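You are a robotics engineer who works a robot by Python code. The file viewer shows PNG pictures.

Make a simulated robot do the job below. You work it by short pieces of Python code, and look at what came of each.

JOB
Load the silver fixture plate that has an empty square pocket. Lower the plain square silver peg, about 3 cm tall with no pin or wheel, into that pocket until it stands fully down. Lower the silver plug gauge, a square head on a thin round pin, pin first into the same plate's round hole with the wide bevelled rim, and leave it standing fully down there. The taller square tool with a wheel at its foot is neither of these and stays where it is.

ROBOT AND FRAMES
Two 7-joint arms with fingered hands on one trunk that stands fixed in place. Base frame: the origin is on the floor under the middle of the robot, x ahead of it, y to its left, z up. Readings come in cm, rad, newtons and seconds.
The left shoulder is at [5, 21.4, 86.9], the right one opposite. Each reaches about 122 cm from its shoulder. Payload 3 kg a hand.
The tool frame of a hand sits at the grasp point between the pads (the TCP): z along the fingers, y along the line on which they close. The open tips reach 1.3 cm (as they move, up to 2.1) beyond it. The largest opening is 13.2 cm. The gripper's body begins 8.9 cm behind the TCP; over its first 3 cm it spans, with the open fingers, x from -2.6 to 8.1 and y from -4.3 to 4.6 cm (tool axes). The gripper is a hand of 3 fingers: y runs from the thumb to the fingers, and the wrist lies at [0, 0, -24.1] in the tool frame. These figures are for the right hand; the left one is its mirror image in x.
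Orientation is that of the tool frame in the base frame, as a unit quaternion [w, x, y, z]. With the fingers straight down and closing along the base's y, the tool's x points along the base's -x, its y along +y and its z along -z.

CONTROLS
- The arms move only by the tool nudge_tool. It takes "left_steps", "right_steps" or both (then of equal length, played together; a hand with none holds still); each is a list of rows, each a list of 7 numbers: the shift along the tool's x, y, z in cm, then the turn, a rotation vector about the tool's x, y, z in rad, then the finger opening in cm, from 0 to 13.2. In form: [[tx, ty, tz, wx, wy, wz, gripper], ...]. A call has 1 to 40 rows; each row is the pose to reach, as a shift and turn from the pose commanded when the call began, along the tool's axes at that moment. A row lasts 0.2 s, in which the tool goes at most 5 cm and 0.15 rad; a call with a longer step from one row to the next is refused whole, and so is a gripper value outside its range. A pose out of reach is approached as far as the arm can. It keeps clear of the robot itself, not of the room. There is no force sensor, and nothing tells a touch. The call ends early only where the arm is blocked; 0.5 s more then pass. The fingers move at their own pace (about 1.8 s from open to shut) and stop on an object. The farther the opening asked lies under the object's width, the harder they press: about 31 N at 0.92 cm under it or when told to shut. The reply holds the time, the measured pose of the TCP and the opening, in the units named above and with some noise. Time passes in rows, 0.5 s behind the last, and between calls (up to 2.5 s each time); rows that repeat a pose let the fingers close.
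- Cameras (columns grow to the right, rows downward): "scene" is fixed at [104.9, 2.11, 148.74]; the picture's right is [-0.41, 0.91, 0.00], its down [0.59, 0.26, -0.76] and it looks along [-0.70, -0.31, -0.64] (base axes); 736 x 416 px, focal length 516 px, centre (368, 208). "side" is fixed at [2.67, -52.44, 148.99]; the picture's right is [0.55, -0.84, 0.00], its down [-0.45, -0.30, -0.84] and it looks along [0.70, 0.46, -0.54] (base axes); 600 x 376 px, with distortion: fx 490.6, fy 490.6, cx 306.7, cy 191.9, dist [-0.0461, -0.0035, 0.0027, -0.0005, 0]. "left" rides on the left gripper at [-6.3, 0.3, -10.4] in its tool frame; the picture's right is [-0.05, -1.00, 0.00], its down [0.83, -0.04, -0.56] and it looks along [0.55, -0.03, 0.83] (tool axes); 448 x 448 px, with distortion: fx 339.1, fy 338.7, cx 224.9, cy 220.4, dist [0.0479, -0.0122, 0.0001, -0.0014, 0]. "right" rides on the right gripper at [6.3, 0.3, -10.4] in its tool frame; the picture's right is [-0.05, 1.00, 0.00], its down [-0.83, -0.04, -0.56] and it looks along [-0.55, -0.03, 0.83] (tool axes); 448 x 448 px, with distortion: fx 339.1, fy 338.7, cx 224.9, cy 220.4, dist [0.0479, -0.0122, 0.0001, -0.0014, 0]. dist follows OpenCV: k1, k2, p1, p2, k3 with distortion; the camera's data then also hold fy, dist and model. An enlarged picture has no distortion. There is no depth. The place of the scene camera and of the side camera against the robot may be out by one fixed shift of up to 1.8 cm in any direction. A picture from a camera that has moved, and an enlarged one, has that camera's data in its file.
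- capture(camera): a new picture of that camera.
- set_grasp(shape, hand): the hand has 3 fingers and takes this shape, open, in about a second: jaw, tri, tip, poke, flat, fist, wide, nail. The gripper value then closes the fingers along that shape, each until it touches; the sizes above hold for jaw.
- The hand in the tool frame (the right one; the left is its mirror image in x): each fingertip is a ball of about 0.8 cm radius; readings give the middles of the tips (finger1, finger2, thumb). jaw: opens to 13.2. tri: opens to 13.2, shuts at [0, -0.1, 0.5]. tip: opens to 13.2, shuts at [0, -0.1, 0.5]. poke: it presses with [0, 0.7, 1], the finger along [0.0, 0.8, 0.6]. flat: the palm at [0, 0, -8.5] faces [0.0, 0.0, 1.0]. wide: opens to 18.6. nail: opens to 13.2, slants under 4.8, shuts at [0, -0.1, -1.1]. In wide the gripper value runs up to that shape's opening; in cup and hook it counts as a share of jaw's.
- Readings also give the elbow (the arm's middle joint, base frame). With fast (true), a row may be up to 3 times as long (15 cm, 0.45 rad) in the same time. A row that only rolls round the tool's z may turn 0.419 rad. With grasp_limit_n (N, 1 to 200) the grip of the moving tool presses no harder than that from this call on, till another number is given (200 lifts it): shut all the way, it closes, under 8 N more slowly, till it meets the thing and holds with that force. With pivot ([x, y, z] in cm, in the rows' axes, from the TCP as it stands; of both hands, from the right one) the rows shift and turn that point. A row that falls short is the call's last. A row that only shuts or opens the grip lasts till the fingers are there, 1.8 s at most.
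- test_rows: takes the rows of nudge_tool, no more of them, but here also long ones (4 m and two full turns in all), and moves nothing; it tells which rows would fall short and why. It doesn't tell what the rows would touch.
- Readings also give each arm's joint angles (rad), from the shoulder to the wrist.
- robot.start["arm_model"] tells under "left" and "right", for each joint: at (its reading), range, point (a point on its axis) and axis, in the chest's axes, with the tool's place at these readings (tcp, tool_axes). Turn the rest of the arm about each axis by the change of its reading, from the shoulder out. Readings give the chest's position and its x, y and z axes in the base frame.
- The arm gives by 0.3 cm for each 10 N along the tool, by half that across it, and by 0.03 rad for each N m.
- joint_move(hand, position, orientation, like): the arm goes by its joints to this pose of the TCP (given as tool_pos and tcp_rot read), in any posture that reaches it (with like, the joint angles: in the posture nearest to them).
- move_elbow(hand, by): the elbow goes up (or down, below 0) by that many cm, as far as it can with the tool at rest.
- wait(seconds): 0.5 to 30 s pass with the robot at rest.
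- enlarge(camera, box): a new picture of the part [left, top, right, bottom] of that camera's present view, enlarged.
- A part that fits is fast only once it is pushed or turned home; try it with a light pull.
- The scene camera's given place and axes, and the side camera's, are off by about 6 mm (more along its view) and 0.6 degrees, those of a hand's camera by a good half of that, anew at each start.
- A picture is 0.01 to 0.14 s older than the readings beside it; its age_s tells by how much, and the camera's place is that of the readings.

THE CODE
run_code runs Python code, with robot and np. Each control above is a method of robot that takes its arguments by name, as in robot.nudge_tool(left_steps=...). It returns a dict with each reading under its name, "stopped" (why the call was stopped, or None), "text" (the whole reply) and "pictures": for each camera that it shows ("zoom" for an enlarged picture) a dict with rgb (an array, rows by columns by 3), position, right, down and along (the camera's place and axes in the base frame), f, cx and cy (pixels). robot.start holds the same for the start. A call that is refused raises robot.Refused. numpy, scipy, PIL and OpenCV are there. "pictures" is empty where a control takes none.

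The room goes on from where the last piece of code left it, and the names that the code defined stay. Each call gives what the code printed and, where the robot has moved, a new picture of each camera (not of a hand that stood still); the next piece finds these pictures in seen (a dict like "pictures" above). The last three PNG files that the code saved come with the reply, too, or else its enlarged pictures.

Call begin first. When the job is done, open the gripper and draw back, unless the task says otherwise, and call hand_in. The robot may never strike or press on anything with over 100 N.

Request:
begin()

```text
The code runs in /workdir/runs/start0.
clock: 0.0
left_tool_pos: [43.63, -2.39, 115.2]
left_tcp_rot: [-0.001, 0.186, 0.983, -0.001]
left_finger_gap: 13.19
left_shape: jaw
left_fingertips: [[-1.19, 7.39, 0.49], [1.23, 7.4, 0.53], [0.05, -7.49, 0.36]]
left_joint angles: [-0.583, 0.049, 0.021, 0.333, -0.042, 0.553, 1.772]
left_elbow: [22.73, 11.16, 147.98]
right_tool_pos: [41.66, -47.32, 116.17]
right_tcp_rot: [0.0, 0.186, 0.983, 0.0]
right_finger_gap: 13.19
right_shape: jaw
right_fingertips: [[1.25, 7.47, 0.44], [-1.23, 7.4, 0.51], [0.06, -7.52, 0.35]]
right_joint angles: [0.588, 0.047, 0.017, 0.328, -0.037, 0.564, -1.794]
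right_elbow: [21.46, -33.21, 148.29]
chest position: [0.02, -0.01, 95.36]
chest axes: [[1.0, 0.0, 0.0], [0.0, 1.0, 0.0], [0.0, 0.0, 1.0]]
at 0 s; pictures: scene, right, left, side
```

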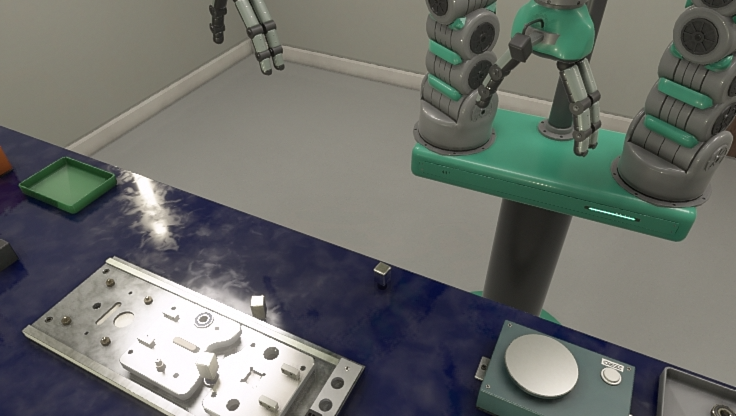

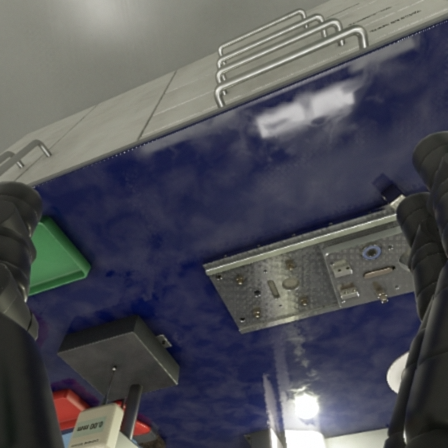

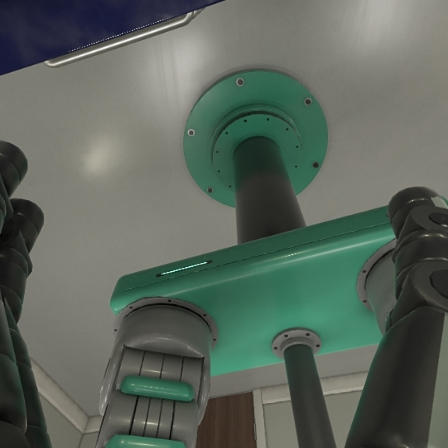

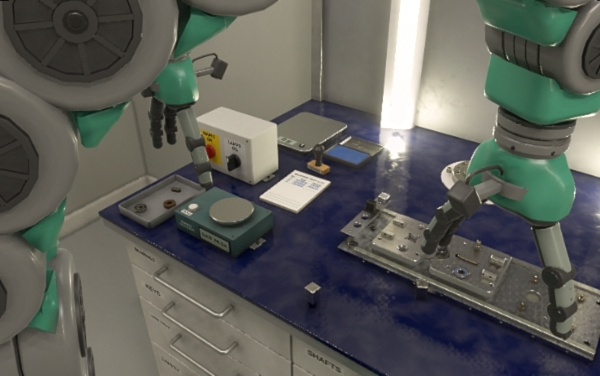

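```python
import json
print(robot.start.keys())
print(json.dumps(robot.start['arm_model'], default=str)[:4000])
for k,v in robot.start['pictures'].items():
    print(k, {a:(b if a!='rgb' else b.shape) for a,b in v.items()})
from PIL import Image
r=robot.enlarge(camera='scene', box=[100,250,380,416]); Image.fromarray(r['pictures']['zoom']['rgb']).save('a.png'); print(r['text'])
r=robot.enlarge(camera='scene', box=[340,240,420,310]); Image.fromarray(r['pictures']['zoom']['rgb']).save('b.png')
r=robot.enlarge(camera='side', box=[290,180,540,340]); Image.fromarray(r['pictures']['zoom']['rgb']).save('c.png')
```

```text
dict_keys(['stopped', 'text', 'clock', 'left_tool_pos', 'left_tcp_rot', 'left_finger_gap', 'left_shape', 'left_fingertips', 'left_joint angles', 'left_elbow', 'right_tool_pos', 'right_tcp_rot', 'right_finger_gap', 'right_shape', 'right_fingertips', 'right_joint angles', 'right_elbow', 'chest position', 'chest axes', 'pictures', 'arm_model'])
{"left": {"at": [-0.58364, 0.04974, 0.02094, 0.33283, -0.04171, 0.55344, 1.77081], "range": [[-2.46091, 2.46091], [-0.41888, 0.64577], [-0.62832, 0.62832], [-0.29671, 0.64577], [-2.86234, 2.86234], [-0.68068, 0.68068], [-3.00197, 3.00197]], "point": [[5.0, 21.38, -8.5], [5.94, 20.75, 15.11], [7.91, 19.65, 30.09], [22.71, 11.11, 52.58], [29.05, 7.02, 53.26], [43.56, -2.36, 44.01], [43.56, -2.36, 38.01]], "axis": [[0.0, 0.0, 1.0], [1.6534, 2.5033, 0.0], [-1.6503, 1.09, 0.2972], [2.1817, 3.3485, -0.1661], [-0.8365, 0.5406, -0.0897], [1.6283, 2.5197, 0.0], [0.0, 0.0, 1.0]], "slides": [false, false, false, false, false, false, false], "tcp": [43.56, -2.36, 19.87], "tool_axes": [[-0.931, 0.3651, -0.0001], [0.3651, 0.931, 0.0], [0.0, 0.0, -1.0]]}, "right": {"at": [0.58853, 0.04712, 0.01815, 0.3276, -0.03613, 0.56304, -1.79507],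 "range": [[-2.46091, 2.46091], [-0.41888, 0.64577], [-0.62832, 0.62832], [-0.29671, 0.64577], [-2.86234, 2.86234], [-0.68068, 0.68068], [-3.00197, 3.00197]], "point": [[5.0, -21.37, -8.5], [5.89, -21.97, 15.11], [7.59, -23.27, 30.11], [21.02, -33.32, 52.92], [27.24, -37.55, 53.81], [41.6, -47.34, 44.93], [41.6, -47.34, 38.93]], "axis": [[0.0, 0.0, -1.0], [1.6655, 2.4952, 0.0], [1.6468, -1.0992, -0.2822], [2.2362, 3.3135, 0.1433], [0.8207, -0.559, 0.1184], [1.6888, 2.4795, -0.0003], [0.0002, -0.0002, -1.0]], "slides": [false, false, false, false, false, false, false], "tcp": [41.61, -47.34, 20.79], "tool_axes": [[-0.931, 0.3651, -0.0003], [0.3651, 0.931, -0.0001], [0.0002, -0.0002, -1.0]]}}
scene {'position': array([104.9 ,   2.11, 148.74]), 'right': array([-0.4074,  0.9133,  0.    ]), 'down': array([ 0.589 ,  0.2627, -0.7643]), 'along': array([-0.698 , -0.3114, -0.6449]), 'f': 516.0, 'cx': 368.0, 'cy': 208.0, 'age_s': 0.036, 'rgb': (416, 736, 3)}
right {'position': array([ 35.85, -44.8 , 126.55]), 'right': array([4.123e-01, 9.111e-01, 8.000e-04]), 'down': array([ 0.7573, -0.3432,  0.5556]), 'along': array([ 0.5064, -0.2285, -0.8315]), 'f': 339.1, 'cx': 224.9, 'cy': 220.4, 'fy': 338.7, 'dist': array([ 0.0479, -0.0122,  0.0001, -0.0014,  0.    ]), 'model': 'radial', 'age_s': 0.023, 'rgb': (448, 448, 3)}
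left {'position': array([ 49.61,  -4.41, 125.49]), 'right': array([-0.3161, -0.9487,  0.002 ]), 'down': array([-0.7882,  0.2638,  0.5561]), 'along': array([-0.5281,  0.1741, -0.8311]), 'f': 339.1, 'cx': 224.9, 'cy': 220.4, 'fy': 338.7, 'dist': array([ 0.0479, -0.0122,  0.0001, -0.0014,  0.    ]), 'model': 'radial', 'age_s': 0.029, 'rgb': (448, 448, 3)}
side {'position': array([  2.67, -52.44, 148.99]), 'right': array([ 0.5488, -0.8359,  0.    ]), 'down': array([-0.4512, -0.2963, -0.8418]), 'along': array([ 0.7037,  0.462 , -0.5398]), 'f': 490.6, 'cx': 306.7, 'cy': 191.9, 'fy': 490.6, 'dist': array([-0.0461, -0.0035,  0.0027, -0.0005,  0.    ]), 'model': 'radial', 'age_s': 0.026, 'rgb': (376, 600, 3)}
2.51 times; it has an f, cx and cy of its own
at 0 s; pictures: a.png, b.png, c.png
```

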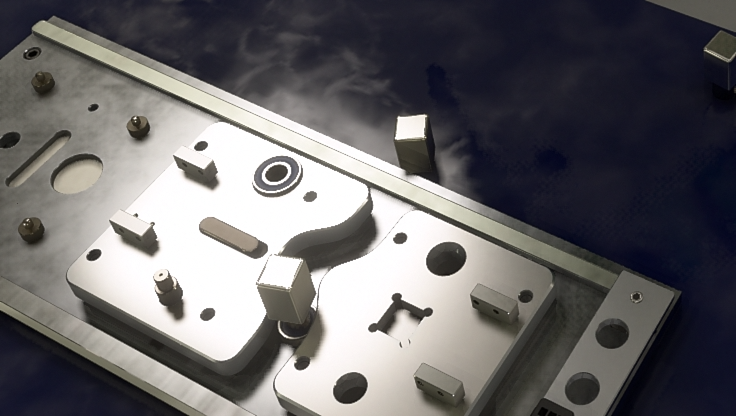

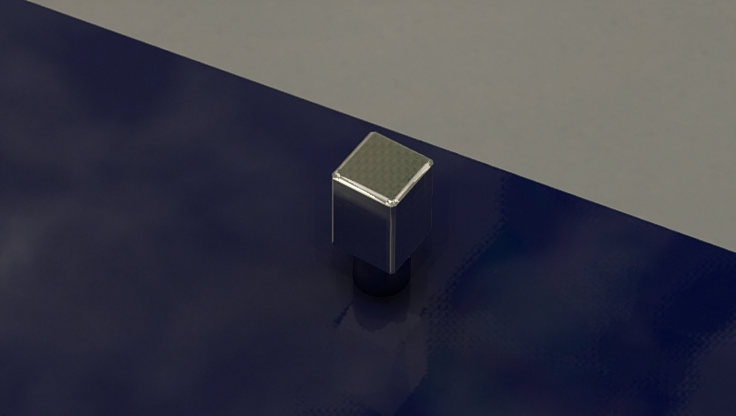

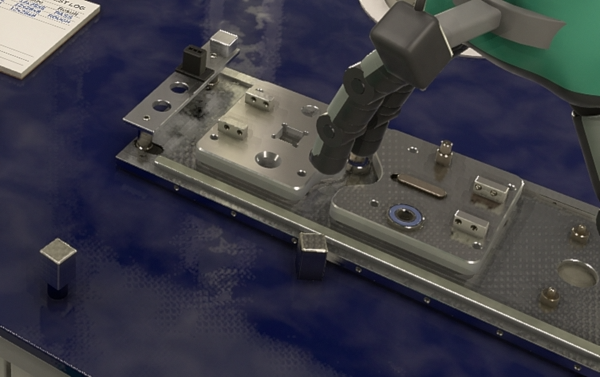

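```python
import cv2
from scipy.spatial.transform import Rotation as Rot
def ray(c,u,v):
    K=np.array([[c['f'],0,c['cx']],[0,c.get('fy',c['f']),c['cy']],[0,0,1.]])
    d=c.get('dist',None)
    if d is not None:
        p=cv2.undistortPoints(np.array([[[u,v]]],float),K,np.array(d,float))[0,0]
    else: p=np.array([(u-c['cx'])/c['f'],(v-c['cy'])/c.get('fy',c['f'])])
    r=p[0]*np.array(c['right'])+p[1]*np.array(c['down'])+np.array(c['along'])
    return np.array(c['position'],float), r/np.linalg.norm(r)
def proj(c,P):
    P=np.atleast_2d(np.array(P,float))-np.array(c['position'])
    X=np.stack([P@np.array(c['right']),P@np.array(c['down']),P@np.array(c['along'])],1)
    K=np.array([[c['f'],0,c['cx']],[0,c.get('fy',c['f']),c['cy']],[0,0,1.]])
    d=np.array(c.get('dist',np.zeros(5)) if c.get('dist',None) is not None else np.zeros(5),float)
    return cv2.projectPoints(X,np.zeros(3),np.zeros(3),K,d)[0][:,0]
def tri(obs):
    A=np.zeros((3,3));b=np.zeros(3);rs=[]
    for c,u,v in obs:
        o,r=ray(c,u,v);M=np.eye(3)-np.outer(r,r);A+=M;b+=M@o;rs.append((o,M))
    P=np.linalg.solve(A,b)
    return P,[float(np.linalg.norm(M@(P-o))) for o,M in rs]
def onz(c,u,v,z):
    o,r=ray(c,u,v);return o+r*(z-o[2])/r[2]
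def zoom(cam,box,name=None):
    r=robot.enlarge(camera=cam,box=[int(b) for b in box]);z=r['pictures']['zoom']
    if name: Image.fromarray(z['rgb']).save(name)
    return z
np.set_printoptions(precision=3,suppress=True)
z1=zoom('scene',[215,320,335,416],'a.png')
z2=zoom('side',[280,265,345,320],'b.png')
z3=zoom('side',[360,205,450,305],'c.png')
S=robot.start['pictures']
print(tri([(S['scene'],382,268),(S['side'],313,287)]))
print(tri([(S['scene'],258,300),(S['side'],422,283)]))
print(tri([(S['scene'],254,376),(S['side'],412,237)]))
```

```text
(array([ 54.353, -18.901,  90.375]), [0.7538172058969853, 0.753817205896979])
(array([ 66.518, -33.758,  89.117]), [0.8175625678811871, 0.8175625678811731])
(array([ 77.518, -27.138,  89.311]), [0.8374584178269562, 0.837458417826961])
at 0 s; pictures: a.png, b.png, c.png
```

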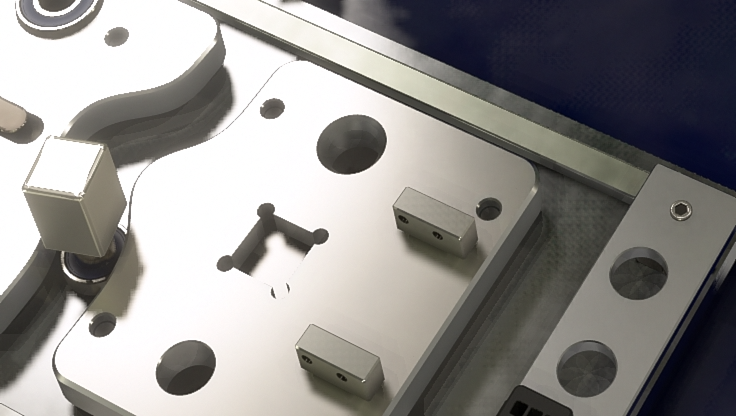

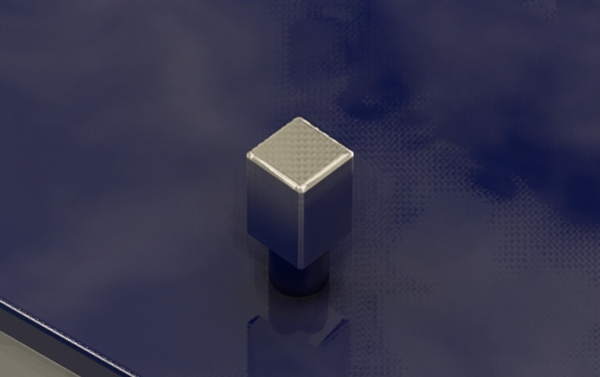

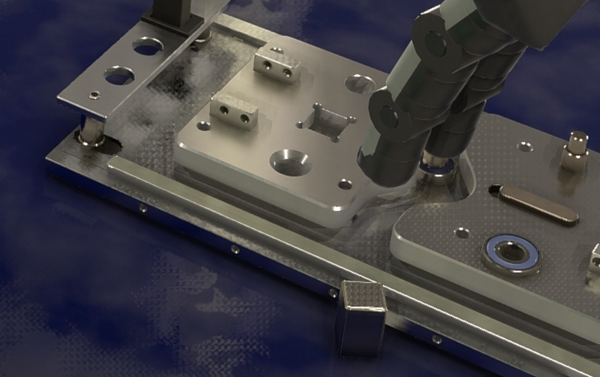

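```python
def q2R(q): return Rot.from_quat([q[1],q[2],q[3],q[0]]).as_matrix()
def R2q(R):
    q=Rot.from_matrix(R).as_quat(); return [q[3],q[0],q[1],q[2]]
def Rdown(yaw_deg):
    return Rot.from_euler('z',yaw_deg,degrees=True).as_matrix()@np.diag([-1.,1,-1])
class St: pass
st=St(); st.p=np.array([41.62,-47.34,116.15]); st.R=q2R(robot.start['right_tcp_rot']); st.g=13.2; st.last=robot.start
def meas(r=None):
    r=r or st.last
    return np.array(r['right_tool_pos']),q2R(r['right_tcp_rot'])
def mkrows(p,R,g,step=3.0,astep=0.1,n=None,hold=0):
    dp=st.R.T@(np.array(p,float)-st.p); w=Rot.from_matrix(st.R.T@R).as_rotvec()
    if n is None: n=max(1,int(np.ceil(np.linalg.norm(dp)/step)),int(np.ceil(np.linalg.norm(w)/astep)))
    rows=[list(dp*k/n)+list(w*k/n)+[g] for k in range(1,n+1)]
    return [[float(x) for x in r] for r in rows+[rows[-1]]*hold]
def report(r):
    p,R=meas(r)
    e=Rot.from_matrix(R@st.R.T).as_rotvec()
    print('t',r['clock'],'pos',p,'err',p-st.p,'rerr',e,'gap',r['right_finger_gap'],'stopped',r['stopped'])
def move(p=None,R=None,g=None,step=3.0,astep=0.1,n=None,hold=0,quiet=False,**kw):
    p=st.p.copy() if p is None else np.array(p,float); R=st.R if R is None else R; g=st.g if g is None else g
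    rows=mkrows(p,R,g,step,astep,n,hold)
    r=robot.nudge_tool(right_steps=rows,**kw)
    st.p=p;st.R=R;st.g=g;st.last=r
    if not quiet or r['stopped']: report(r)
    if r['stopped']: print(r['text'])
    return r
def test(p,R):
    r=robot.test_rows(right_steps=mkrows(p,R,st.g)); print(r['text'])
def cap(cam='right',name=None):
    r=robot.capture(camera=cam); c=r['pictures'][cam]
    if name: Image.fromarray(c['rgb']).save(name)
    return c
print(Rot.from_matrix(st.R@Rdown(0).T).as_euler('xyz',degrees=True))
test([68,-27,104],Rdown(0))
r=move([68,-27,104],Rdown(0))
print(r['text'])
```

```text
[  0.      0.    -21.429]
every row is in reach
right fingertips at the last pose, as now bent (base frame): [[66.8, -19.6, 103.5], [69.2, -19.6, 103.5], [68.0, -34.5, 103.6]]
t 2.9 pos [ 67.94 -27.19 103.96] err [-0.06 -0.19 -0.04] rerr [ 0.     0.006 -0.002] gap 13.19 stopped None
clock: 2.9
left_tool_pos: [43.63, -2.4, 115.2]
left_tcp_rot: [-0.001, 0.186, 0.983, -0.001]
left_finger_gap: 13.19
left_shape: jaw
left_fingertips: [[-1.19, 7.39, 0.49], [1.23, 7.4, 0.53], [0.05, -7.49, 0.36]]
left_joint angles: [-0.583, 0.049, 0.021, 0.333, -0.042, 0.553, 1.772]
left_elbow: [22.73, 11.16, 147.98]
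right_tool_pos: [67.94, -27.19, 103.96]
right_tcp_rot: [-0.003, 0.001, 1.0, 0.0]
right_finger_gap: 13.19
right_shape: jaw
right_fingertips: [[1.25, 7.47, 0.44], [-1.23, 7.4, 0.51], [0.06, -7.52, 0.35]]
right_joint angles: [0.23, 0.22, -0.093, 0.215, 0.145, 0.541, -1.679]
right_elbow: [43.65, -24.12, 137.57]
right joints allow a turn about the tool's z of: [4.538, -1.222]
chest position: [0.02, -0.01, 95.36]
chest axes: [[1.0, -0.0001, 0.0], [0.0001, 1.0, 0.0], [0.0, 0.0, 1.0]]
at 3 s; pictures: scene, right, side
```

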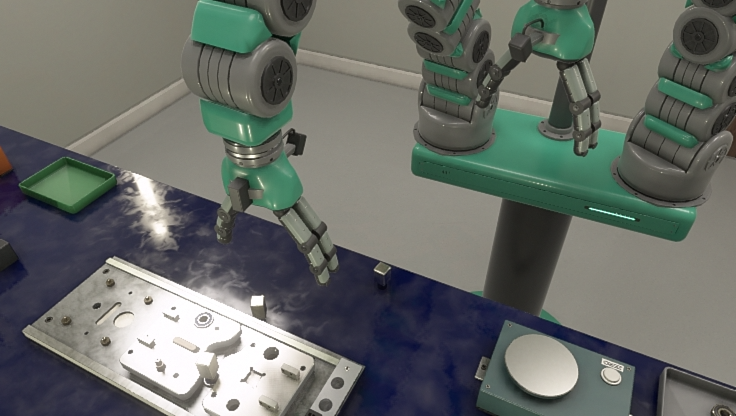

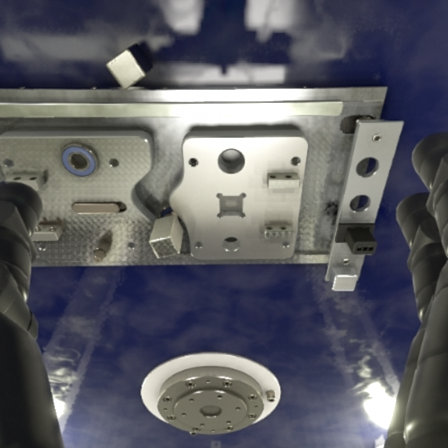

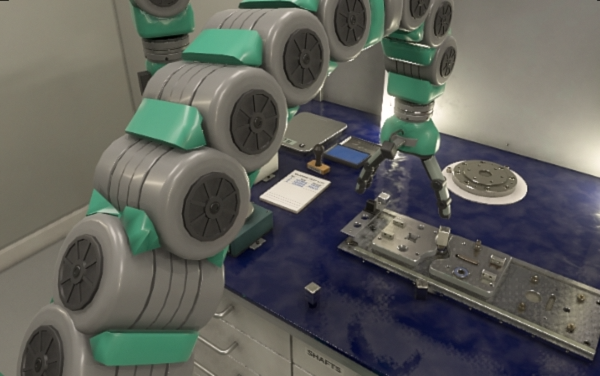

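```python
V={}
V['A']=cap()
V['Aplate']=zoom('right',[165,120,315,270],'a.png')
V['Apeg']=zoom('right',[90,25,170,105],'b.png')
zoom('side',[360,205,450,275],'c.png')
print({k:v for k,v in V['Aplate'].items() if k!='rgb'},V['Aplate']['rgb'].shape)
print({k:v for k,v in V['A'].items() if k!='rgb'})
```

```text
{'position': array([ 61.73, -26.87, 114.38]), 'right': array([0.053, 0.999, 0.   ]), 'down': array([ 0.833, -0.045,  0.552]), 'along': array([ 0.551, -0.029, -0.834]), 'f': 1014.5, 'cx': 178.9, 'cy': 299.5, 'age_s': 0.053} (448, 448, 3)
{'position': array([ 61.73, -26.87, 114.38]), 'right': array([0.053, 0.999, 0.   ]), 'down': array([ 0.833, -0.045,  0.552]), 'along': array([ 0.551, -0.029, -0.834]), 'f': 339.1, 'cx': 224.9, 'cy': 220.4, 'fy': 338.7, 'dist': array([ 0.048, -0.012,  0.   , -0.001,  0.   ]), 'model': 'radial', 'age_s': 0.053}
at 3 s; pictures: a.png, b.png, c.png
```

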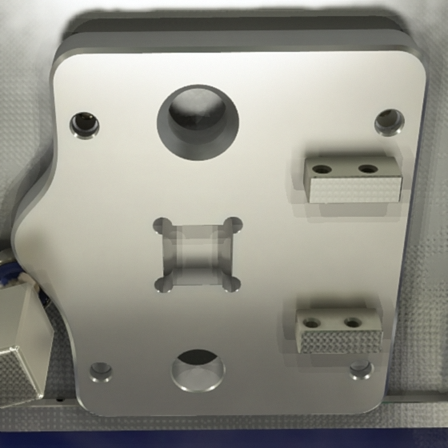

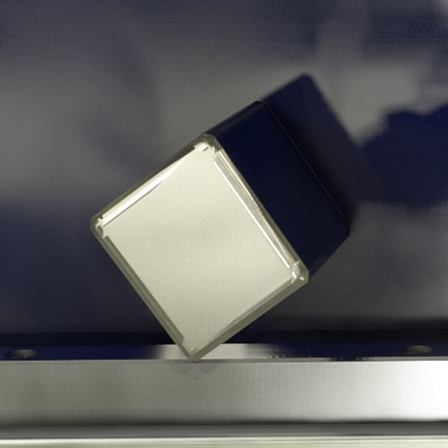

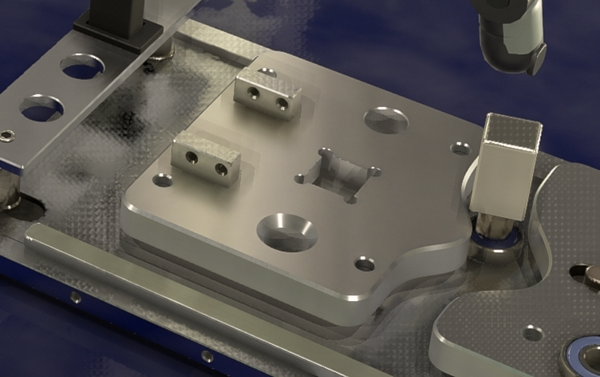

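```python
def zoomat(P,half,name=None,cam='right'):
    c=cap(cam); u,v=proj(c,P)[0]
    H,W=c['rgb'].shape[:2]
    hw=half*W/H
    u=min(max(u,hw),W-hw); v=min(max(v,half),H-half)
    return zoom(cam,[round(u-hw),round(v-half),round(u-hw)+round(2*hw),round(v-half)+2*half],name)
def avgpose(n=1):
    return meas()
PL=np.array([77,-27,88.8]); PEG=np.array([66.3,-34,89]); GA=np.array([54.3,-19,90.3])
V['Apose']=meas()
def view(tag,p,R):
    move(p,R); r=robot.wait(seconds=0.5); st.last=r; report(r)
    V[tag]=cap(); V[tag+'pose']=meas(r)
    V[tag+'plate']=zoomat(PL,90,tag+'plate.png')
    V[tag+'peg']=zoomat(PEG,40,tag+'peg.png')
view('B',[75,-27,101],Rdown(0))
Image.fromarray(V['B']['rgb']).save('B.png')
```

```text
t 4.0 pos [ 74.87 -27.06 101.03] err [-0.13 -0.06  0.03] rerr [-0.004  0.     0.002] gap 13.19 stopped None
t 4.5 pos [ 74.87 -27.06 101.04] err [-0.13 -0.06  0.04] rerr [-0.004  0.     0.002] gap 13.19 stopped None
at 5 s; pictures: scene, right, side, Bplate.png, Bpeg.png, B.png
```

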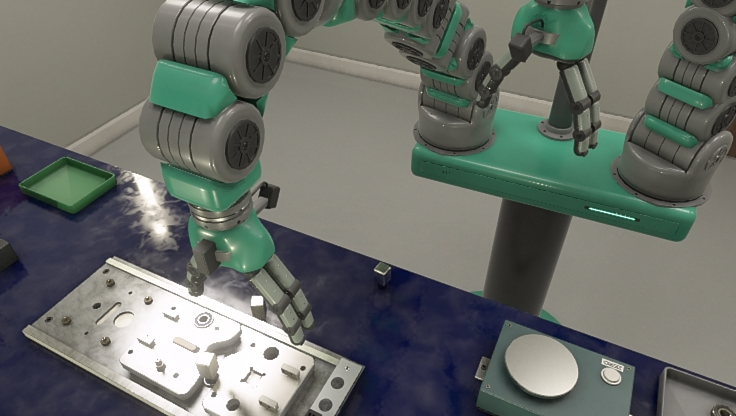

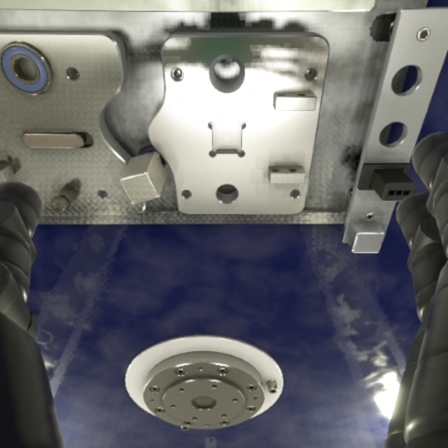

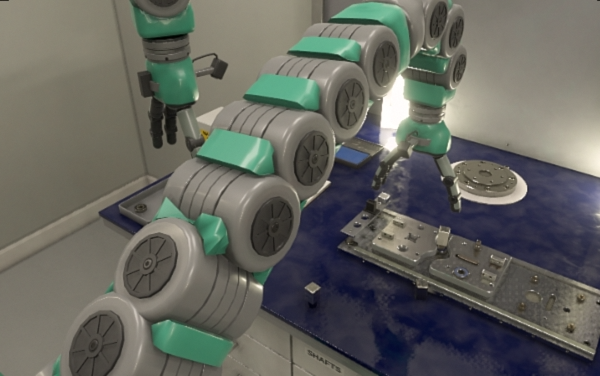

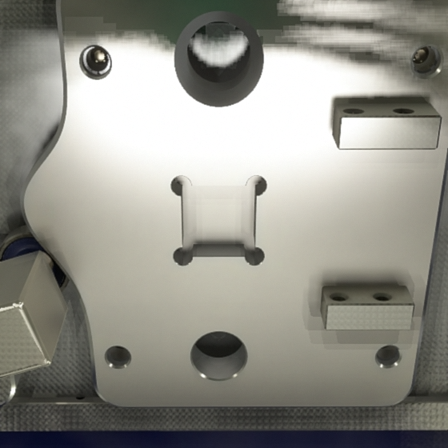

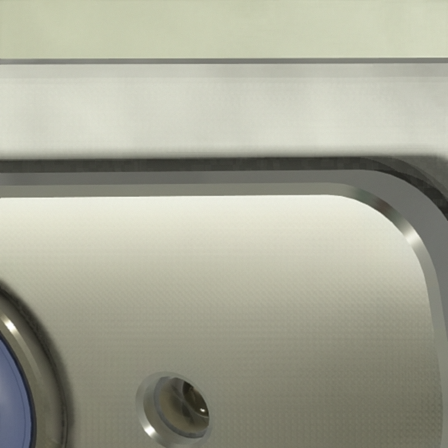

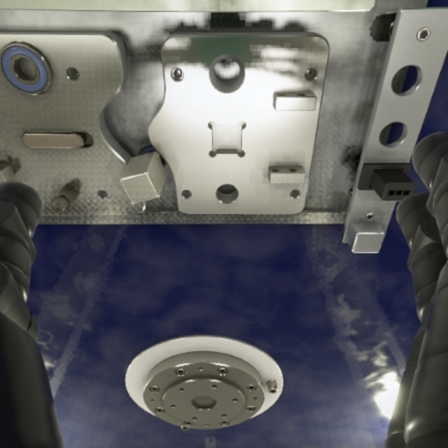

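```python
def pose_for(P,yaw,back,z):
    R=Rdown(yaw); f=-R[:,0]
    p=np.array(P,float)-f*back; p[2]=z
    return p,R
view('C',[62,-29,101],Rdown(0))
p,R=pose_for(PL,55,8,102); test(p,R)
view('D',p,R)
Image.fromarray(V['D']['rgb']).save('D.png')
Image.fromarray(V['Cplate']['rgb']).save('a.png')
Image.fromarray(V['Cpeg']['rgb']).save('b.png')
Image.fromarray(V['Dplate']['rgb']).save('c.png')
```

```text
t 6.0 pos [ 62.07 -28.79 101.12] err [0.07 0.21 0.12] rerr [-0.002 -0.004  0.004] gap 13.19 stopped None
t 6.5 pos [ 62.1  -28.79 101.12] err [0.1  0.21 0.12] rerr [-0.006 -0.002  0.004] gap 13.19 stopped None
every row is in reach
right fingertips at the last pose, as now bent (base frame): [[65.7, -30.3, 101.5], [67.0, -28.3, 101.5], [78.5, -37.9, 101.6]]
t 9.0 pos [ 72.24 -33.52 101.93] err [-0.171  0.033 -0.07 ] rerr [0.001 0.003 0.005] gap 13.19 stopped None
t 9.5 pos [ 72.26 -33.52 101.98] err [-0.151  0.033 -0.02 ] rerr [0.    0.    0.005] gap 13.19 stopped None
at 9 s; pictures: scene, right, side, a.png, b.png, c.png
```

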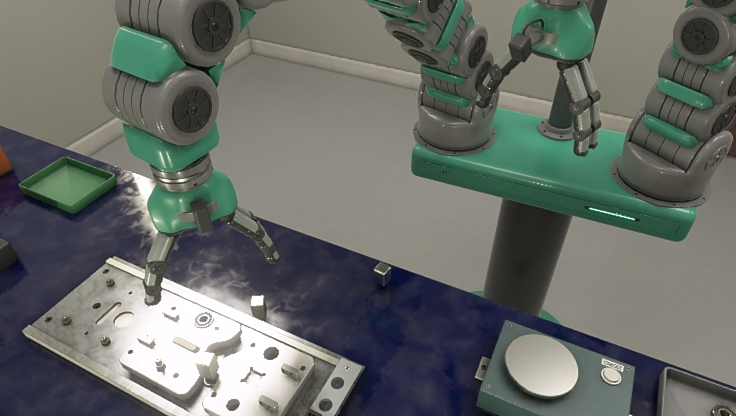

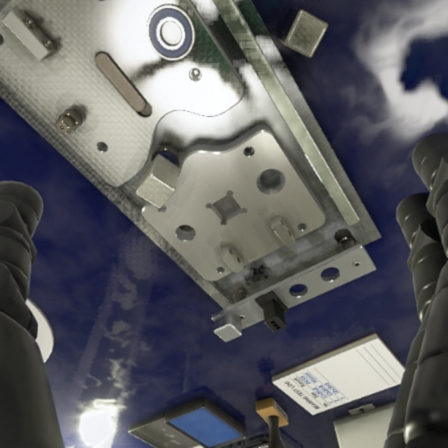

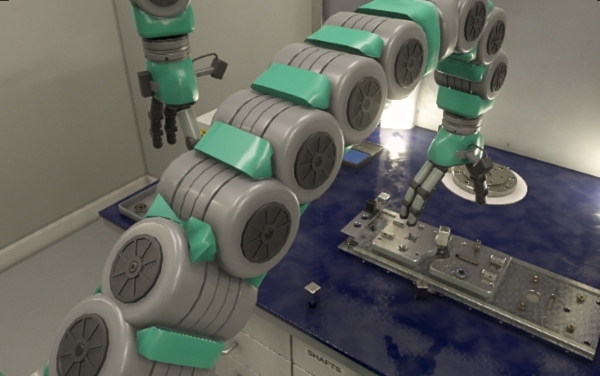

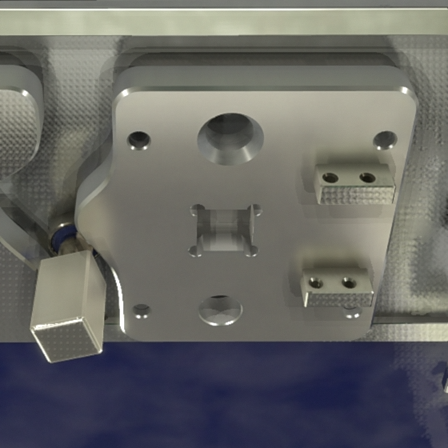

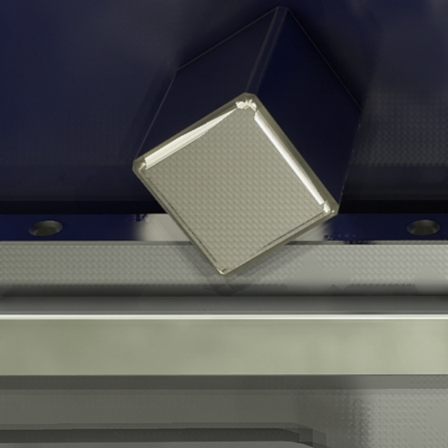

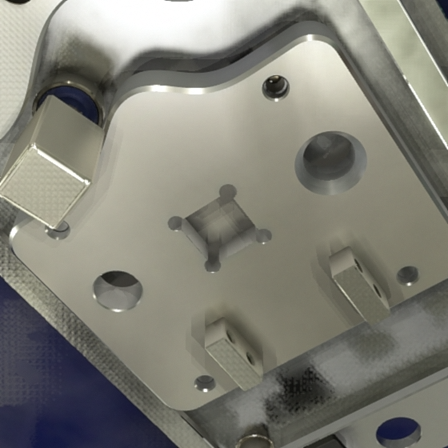

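```python
p,R=pose_for(PL,-55,8,102); test(p,R)
view('E',p,R)
p,R=pose_for(PL,-110,8,103); test(p,R)
view('F',p,R)
Image.fromarray(V['Dpeg']['rgb']).save('a.png')
Image.fromarray(V['Eplate']['rgb']).save('b.png')
Image.fromarray(V['Fplate']['rgb']).save('c.png')
```

```text
every row is in reach
right fingertips at the last pose, as now bent (base frame): [[77.8, -15.2, 101.5], [79.1, -17.2, 101.5], [66.3, -24.7, 101.6]]
t 13.8 pos [ 72.5  -20.34 102.09] err [0.089 0.107 0.09 ] rerr [-0.003 -0.001 -0.   ] gap 13.19 stopped None
t 14.3 pos [ 72.5  -20.37 102.08] err [0.089 0.077 0.08 ] rerr [-0.001 -0.002  0.001] gap 13.19 stopped None
right hand would fall short: row 9, 10 (row 9: joint 6 at its end (1 is at the shoulder); short by 0.3 cm and 0.035 rad; no clear posture reaches the last pose from here; it does with the tool turned by [0.244, -0.087, 0.0] rad about the base axes)
right fingertips at the last pose, as now bent (base frame): [[87.1, -20.9, 102.5], [86.3, -23.1, 102.5], [72.7, -16.9, 102.6]]
t 16.4 pos [ 78.57 -19.69 103.  ] err [-1.166 -0.208  0.   ] rerr [0.    0.003 0.155] gap 13.19 stopped None
t 16.9 pos [ 78.56 -19.69 102.98] err [-1.176 -0.208 -0.02 ] rerr [-0.001  0.002  0.155] gap 13.19 stopped None
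at 17 s; pictures: scene, right, side, a.png, b.png, c.png
```

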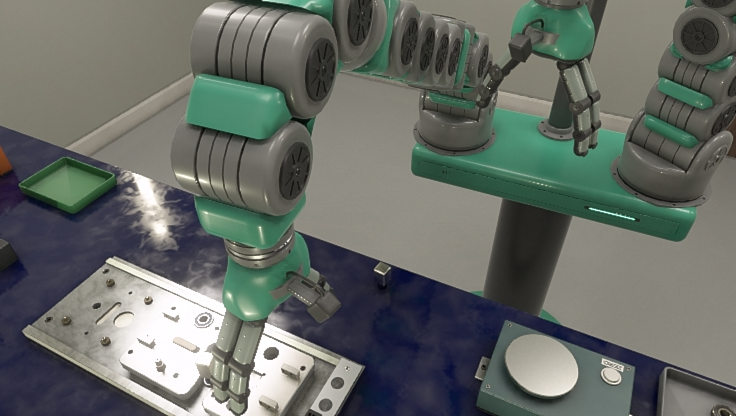

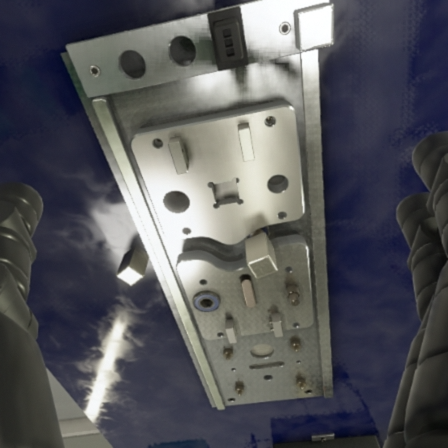

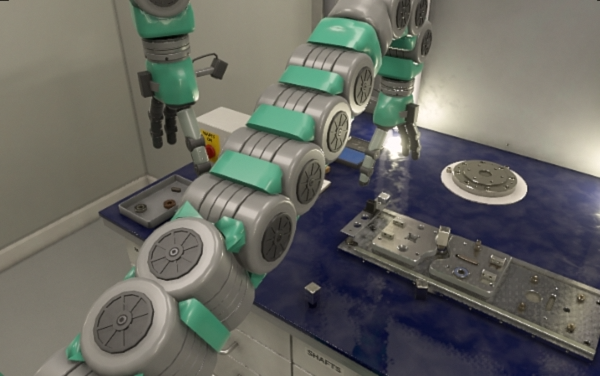

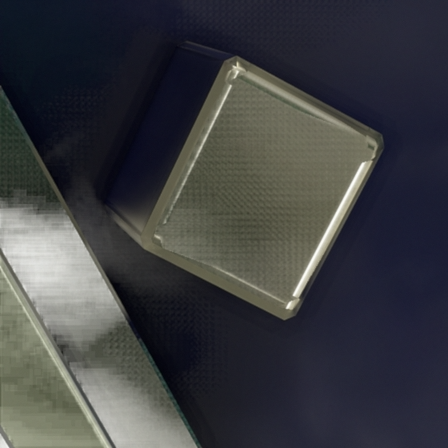

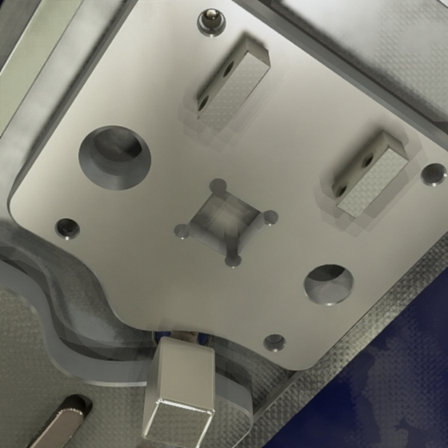

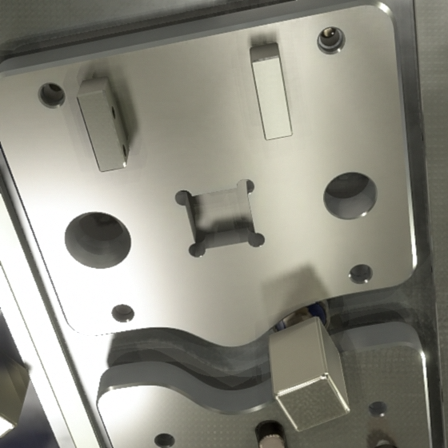

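```python
st.p,st.R=meas()
from scipy.optimize import least_squares
O={'A':dict(rNR=(161,226),rNL=(234,225),rFR=(162,285),rFL=(232,285),sNR=(84,125),sNL=(388,122),sFR=(100,371),sFL=(360,370),bev=(198,122),pl=(198,370)),
'B':dict(rNR=(180,185),rNL=(257,185),rFR=(182,256),rFL=(256,256),sNR=(95,61),sNL=(427,61),sFR=(118,357),sFL=(388,356),bev=(219,58),pl=(219,355)),
'C':dict(rNR=(198,210),rNL=(256,210),rFR=(195,251),rFL=(251,251),sNR=(139,141),sNL=(385,140),sFR=(142,311),sFL=(351,312),bev=(230,139),pl=(220,310)),
'D':dict(rNR=(228,191),rNL=(263,236),rFR=(175,223),rFL=(213,266),sNR=(275,87),sNL=(408,276),sFR=(57,229),sFL=(205,384),bev=(331,163),pl=(118,290)),
'E':dict(rNL=(218,187),rNR=(182,231),rFL=(270,217),rFR=(233,260),sNR=(67,228),sNL=(211,22),sFL=(434,174),sFR=(274,343),bev=(115,157),pl=(329,284)),
'F':dict(rNL=(183,198),rFL=(247,186),rNR=(197,249),rFR=(256,240),sNL=(51,95),sFL=(331,39),sNR=(123,313),sFR=(360,273),bev=(98,240),pl=(350,196))}
names=list(O['A'].keys())
for n in names:
    P,e=tri([(V[t+'plate'],*O[t][n]) for t in O]); print(n,P,np.array(e))
def camR(c):
    M=np.stack([c['right'],c['down'],c['along']],1); U,_,Vt=np.linalg.svd(M); return U@Vt
def corr(c,h):
    R=camR(c); d=dict(c); d['position']=np.array(c['position'])+R@h[:3]; R2=R@Rot.from_rotvec(h[3:6]).as_matrix()
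    d['right'],d['down'],d['along']=R2.T; return d
def res(x):
    h=x[:6]; P=x[6:].reshape(-1,3); out=[]
    for t in O:
        c=corr(V[t+'plate'],h); out.append((proj(c,P)-np.array([O[t][n] for n in names])).ravel())
    out.append(h[:3]/0.3); out.append(h[3:]/0.006)
    return np.concatenate(out)
P0=np.array([tri([(V[t+'plate'],*O[t][n]) for t in O])[0] for n in names])
s=least_squares(res,np.r_[np.zeros(6),P0.ravel()])
H=s.x[:6]; PP=dict(zip(names,s.x[6:].reshape(-1,3)))
print('H',H); 
for n in names: print(n,PP[n])
rr=s.fun[:-6].reshape(6,-1,2); print(rr.mean(1), rr.std(1))
for t in O:
    p,R=V[t+'pose']; c=V[t+'plate']; print(t,R.T@(c['position']-p),R.T@c['along'],R.T@c['right'])
```

```text
rNR [ 76.007 -27.989  88.856] [0.156 0.171 0.107 0.145 0.031 0.277]
rNL [ 76.094 -25.938  88.892] [0.107 0.142 0.089 0.155 0.007 0.252]
rFR [ 78.044 -28.103  88.843] [0.138 0.145 0.096 0.175 0.055 0.26 ]
rFL [ 78.158 -26.03   88.834] [0.122 0.125 0.09  0.135 0.034 0.215]
sNR [ 72.778 -29.887  88.891] [0.136 0.18  0.126 0.173 0.054 0.265]
sNL [ 73.173 -21.635  88.836] [0.168 0.124 0.117 0.174 0.037 0.289]
sFR [ 81.208 -30.28   88.839] [0.125 0.148 0.088 0.175 0.023 0.254]
sFL [ 81.653 -22.035  88.766] [0.133 0.136 0.142 0.141 0.031 0.27 ]
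bev [ 72.876 -26.809  88.85 ] [0.132 0.169 0.121 0.167 0.044 0.255]
pl [ 81.346 -27.205  88.786] [0.1   0.144 0.087 0.131 0.038 0.206]
H [-0.022  0.264 -0.01  -0.008  0.007  0.012]
rNR [ 76.096 -27.863  89.709]
rNL [ 76.196 -25.858  89.759]
rFR [ 78.08  -27.982  89.715]
rFL [ 78.205 -25.957  89.725]
sNR [ 72.935 -29.699  89.696]
sNL [ 73.381 -21.641  89.703]
sFR [ 81.143 -30.123  89.727]
sFL [ 81.634 -22.077  89.715]
bev [ 73.052 -26.691  89.677]
pl [ 81.298 -27.121  89.701]
[[ 1.781 -0.171]
 [ 0.983  0.457]
 [ 0.713  0.403]
 [-2.364 -1.094]
 [-1.794 -1.059]
 [ 0.332  1.454]] [[0.628 0.411]
 [0.349 0.326]
 [0.595 0.547]
 [0.535 0.744]
 [0.421 0.577]
 [0.69  0.629]]
A [  6.273   0.308 -10.383] [-0.556 -0.028  0.831] [-0.051  0.999 -0.001]
B [  6.3     0.231 -10.461] [-0.555 -0.027  0.832] [-0.052  0.999 -0.002]
C [  6.448   0.304 -10.395] [-0.554 -0.027  0.832] [-0.053  0.999 -0.002]
D [  6.227   0.296 -10.26 ] [-0.555 -0.03   0.831] [-0.054  0.999 -0.001]
E [  6.179   0.354 -10.331] [-0.555 -0.03   0.831] [-0.052  0.999  0.001]
F [  6.411   0.486 -10.321] [-0.555 -0.03   0.831] [-0.052  0.999  0.001]
at 17 s; pictures: none, as the robot has not moved
```

```python
def fit(tags,mode,pr=(0.3,0.006),verbose=True):
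    cams={}
    for t in tags:
        c=dict(V[t+'plate'])
        if mode=='tool':
            p,R=V[t+'pose']; 
            Rc=camR(c); Rt=Rc@RCT.T
            c['position']=p+Rt@np.array([6.3,0.3,-10.4])
        cams[t]=c
    def res(x):
        h=x[:6]; P=x[6:].reshape(-1,3); out=[]
        for t in tags:
            c=corr(cams[t],h); out.append((proj(c,P)-np.array([O[t][n] for n in names])).ravel())
        out.append(h[:3]/pr[0]); out.append(h[3:]/pr[1])
        return np.concatenate(out)
    s=least_squares(res,np.r_[np.zeros(6),P0.ravel()])
    rr=s.fun[:-6].reshape(len(tags),-1,2)
    P=s.x[6:].reshape(-1,3)
    print(mode,tags,'H',s.x[:6],'rms',rr.std(),'pocket',P[:4].mean(0),'bev',P[8]); print(rr.mean(1).ravel())
    return s
RCT=Rot.from_matrix([V[t+'pose'][1].T@camR(V[t+'plate']) for t in O]).mean().as_matrix(); print(RCT)
for m in ['cam','tool']:
    fit('ABCDEF',m); fit('ABCDE',m); fit('ABC',m)
for i in range(6):
    r=robot.wait(seconds=0.5); c=cap(); print(r['right_tool_pos'],r['right_tcp_rot'],c['position'],c['along'],r['right_joint angles'])
```

```text
[[-0.052 -0.83  -0.555]
 [ 0.999 -0.044 -0.029]
 [-0.001 -0.556  0.831]]
cam ABCDEF H [-0.022  0.264 -0.01  -0.008  0.007  0.012] rms 1.3555867148726617 pocket [ 77.144 -26.915  89.727] bev [ 73.052 -26.691  89.677]
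[ 1.781 -0.171  0.983  0.457  0.713  0.403 -2.364 -1.094 -1.794 -1.059
  0.332  1.454]
cam ABCDE H [-0.084  0.244  0.013 -0.006  0.008  0.012] rms 1.2383848868685206 pocket [ 77.121 -26.955  89.662] bev [ 73.025 -26.728  89.615]
[ 1.557  0.108  0.834  0.639  0.638  0.513 -1.38  -1.608 -1.94   0.268]
cam ABC H [-0.018 -0.063  0.024 -0.001  0.009  0.013] rms 0.43876289457997225 pocket [ 76.809 -26.864  89.319] bev [ 72.662 -26.648  89.361]
[ 0.361 -0.116 -0.133  0.016 -0.271  0.12 ]
tool ABCDEF H [-0.114  0.415 -0.049 -0.004  0.012  0.006] rms 1.585329424824238 pocket [ 77.053 -26.882  89.955] bev [ 72.988 -26.686  89.911]
[ 1.86   1.216  0.523 -0.69   0.128 -1.348 -1.027  0.283 -3.309  1.553
  1.486 -1.142]
tool ABCDE H [-0.078  0.387  0.054 -0.005  0.01   0.004] rms 1.429356594113508 pocket [ 77.102 -26.9    89.888] bev [ 73.037 -26.709  89.851]
[ 2.218  1.166  0.699 -0.709  0.175 -1.23  -1.938 -0.674 -1.551  1.328]
tool ABC H [ 0.15  -0.091 -0.146 -0.016  0.015  0.007] rms 0.7861617190758294 pocket [ 76.747 -26.549  90.149] bev [ 72.737 -26.367  90.033]
[ 0.626  0.953 -0.247 -0.467 -0.44  -0.557]
[78.56, -19.7, 102.97] [0.0, 0.772, 0.635, -0.002] [ 80.28 -13.49 113.29] [-0.138 -0.54  -0.831] [0.009, 0.382, -0.019, -0.021, 0.016, 0.693, 0.227]
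[78.56, -19.69, 102.97] [0.0, 0.772, 0.635, -0.001] [ 80.28 -13.48 113.29] [-0.137 -0.54  -0.831] [0.009, 0.382, -0.019, -0.021, 0.016, 0.693, 0.227]
[78.56, -19.69, 102.97] [0.0, 0.772, 0.635, -0.001] [ 80.28 -13.48 113.29] [-0.137 -0.54  -0.831] [0.009, 0.382, -0.019, -0.021, 0.016, 0.693, 0.227]
[78.56, -19.7, 102.97] [0.0, 0.772, 0.635, -0.001] [ 80.28 -13.48 113.29] [-0.138 -0.54  -0.831] [0.009, 0.382, -0.019, -0.021, 0.016, 0.693, 0.227]
[78.56, -19.69, 102.97] [0.0, 0.772, 0.635, -0.001] [ 80.28 -13.48 113.29] [-0.138 -0.54  -0.831] [0.009, 0.382, -0.019, -0.021, 0.016, 0.693, 0.227]
[78.56, -19.7, 102.97] [0.0, 0.772, 0.635, -0.001] [ 80.28 -13.48 113.29] [-0.137 -0.54  -0.831] [0.009, 0.382, -0.019, -0.021, 0.016, 0.693, 0.227]
at 20 s; pictures: scene, side
```

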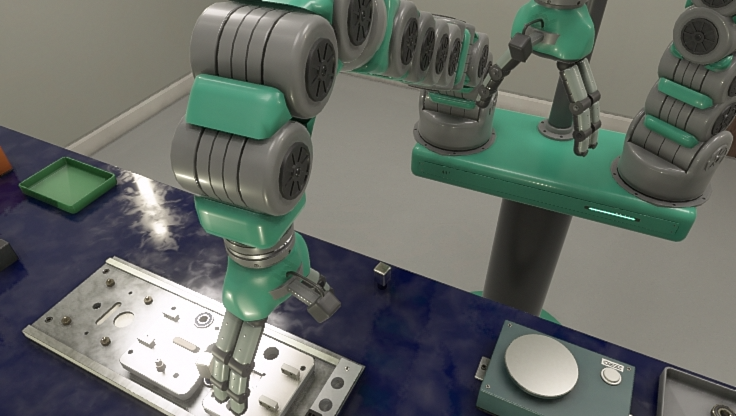

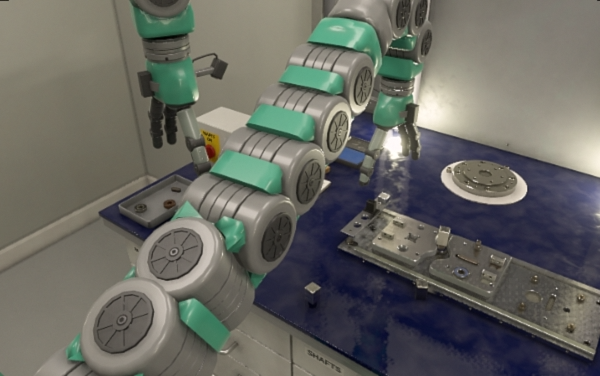

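```python
move([70,-26,106],Rdown(-45))
move([66,-27,114],Rdown(0))
view('G',[66,-27,114],Rdown(0))
V['Gplate']=zoomat(PL,56,'a.png')
move([52,-20,103],Rdown(0)); st.last=robot.wait(seconds=0.5); V['H']=cap(); V['Hpose']=meas()
V['Hga']=zoomat(GA,40,'b.png'); V['Hplate']=zoomat(PL,60,'c.png')
```

```text
t 22.4 pos [ 69.86 -26.11 105.77] err [-0.14 -0.11 -0.23] rerr [ 0.007 -0.005  0.006] gap 13.19 stopped None
t 24.4 pos [ 65.86 -27.   113.86] err [-0.14  0.   -0.14] rerr [ 0.    -0.008  0.   ] gap 13.19 stopped None
t 24.6 pos [ 65.88 -26.98 113.84] err [-0.12  0.02 -0.16] rerr [ 0.002 -0.008  0.   ] gap 13.19 stopped None
t 25.1 pos [ 65.89 -26.99 113.84] err [-0.11  0.01 -0.16] rerr [ 0.002 -0.008  0.   ] gap 13.19 stopped None
t 27.1 pos [ 51.84 -19.72 102.97] err [-0.16  0.28 -0.03] rerr [ 0.    -0.008 -0.002] gap 13.19 stopped None
at 28 s; pictures: scene, right, side, a.png, b.png, c.png
```

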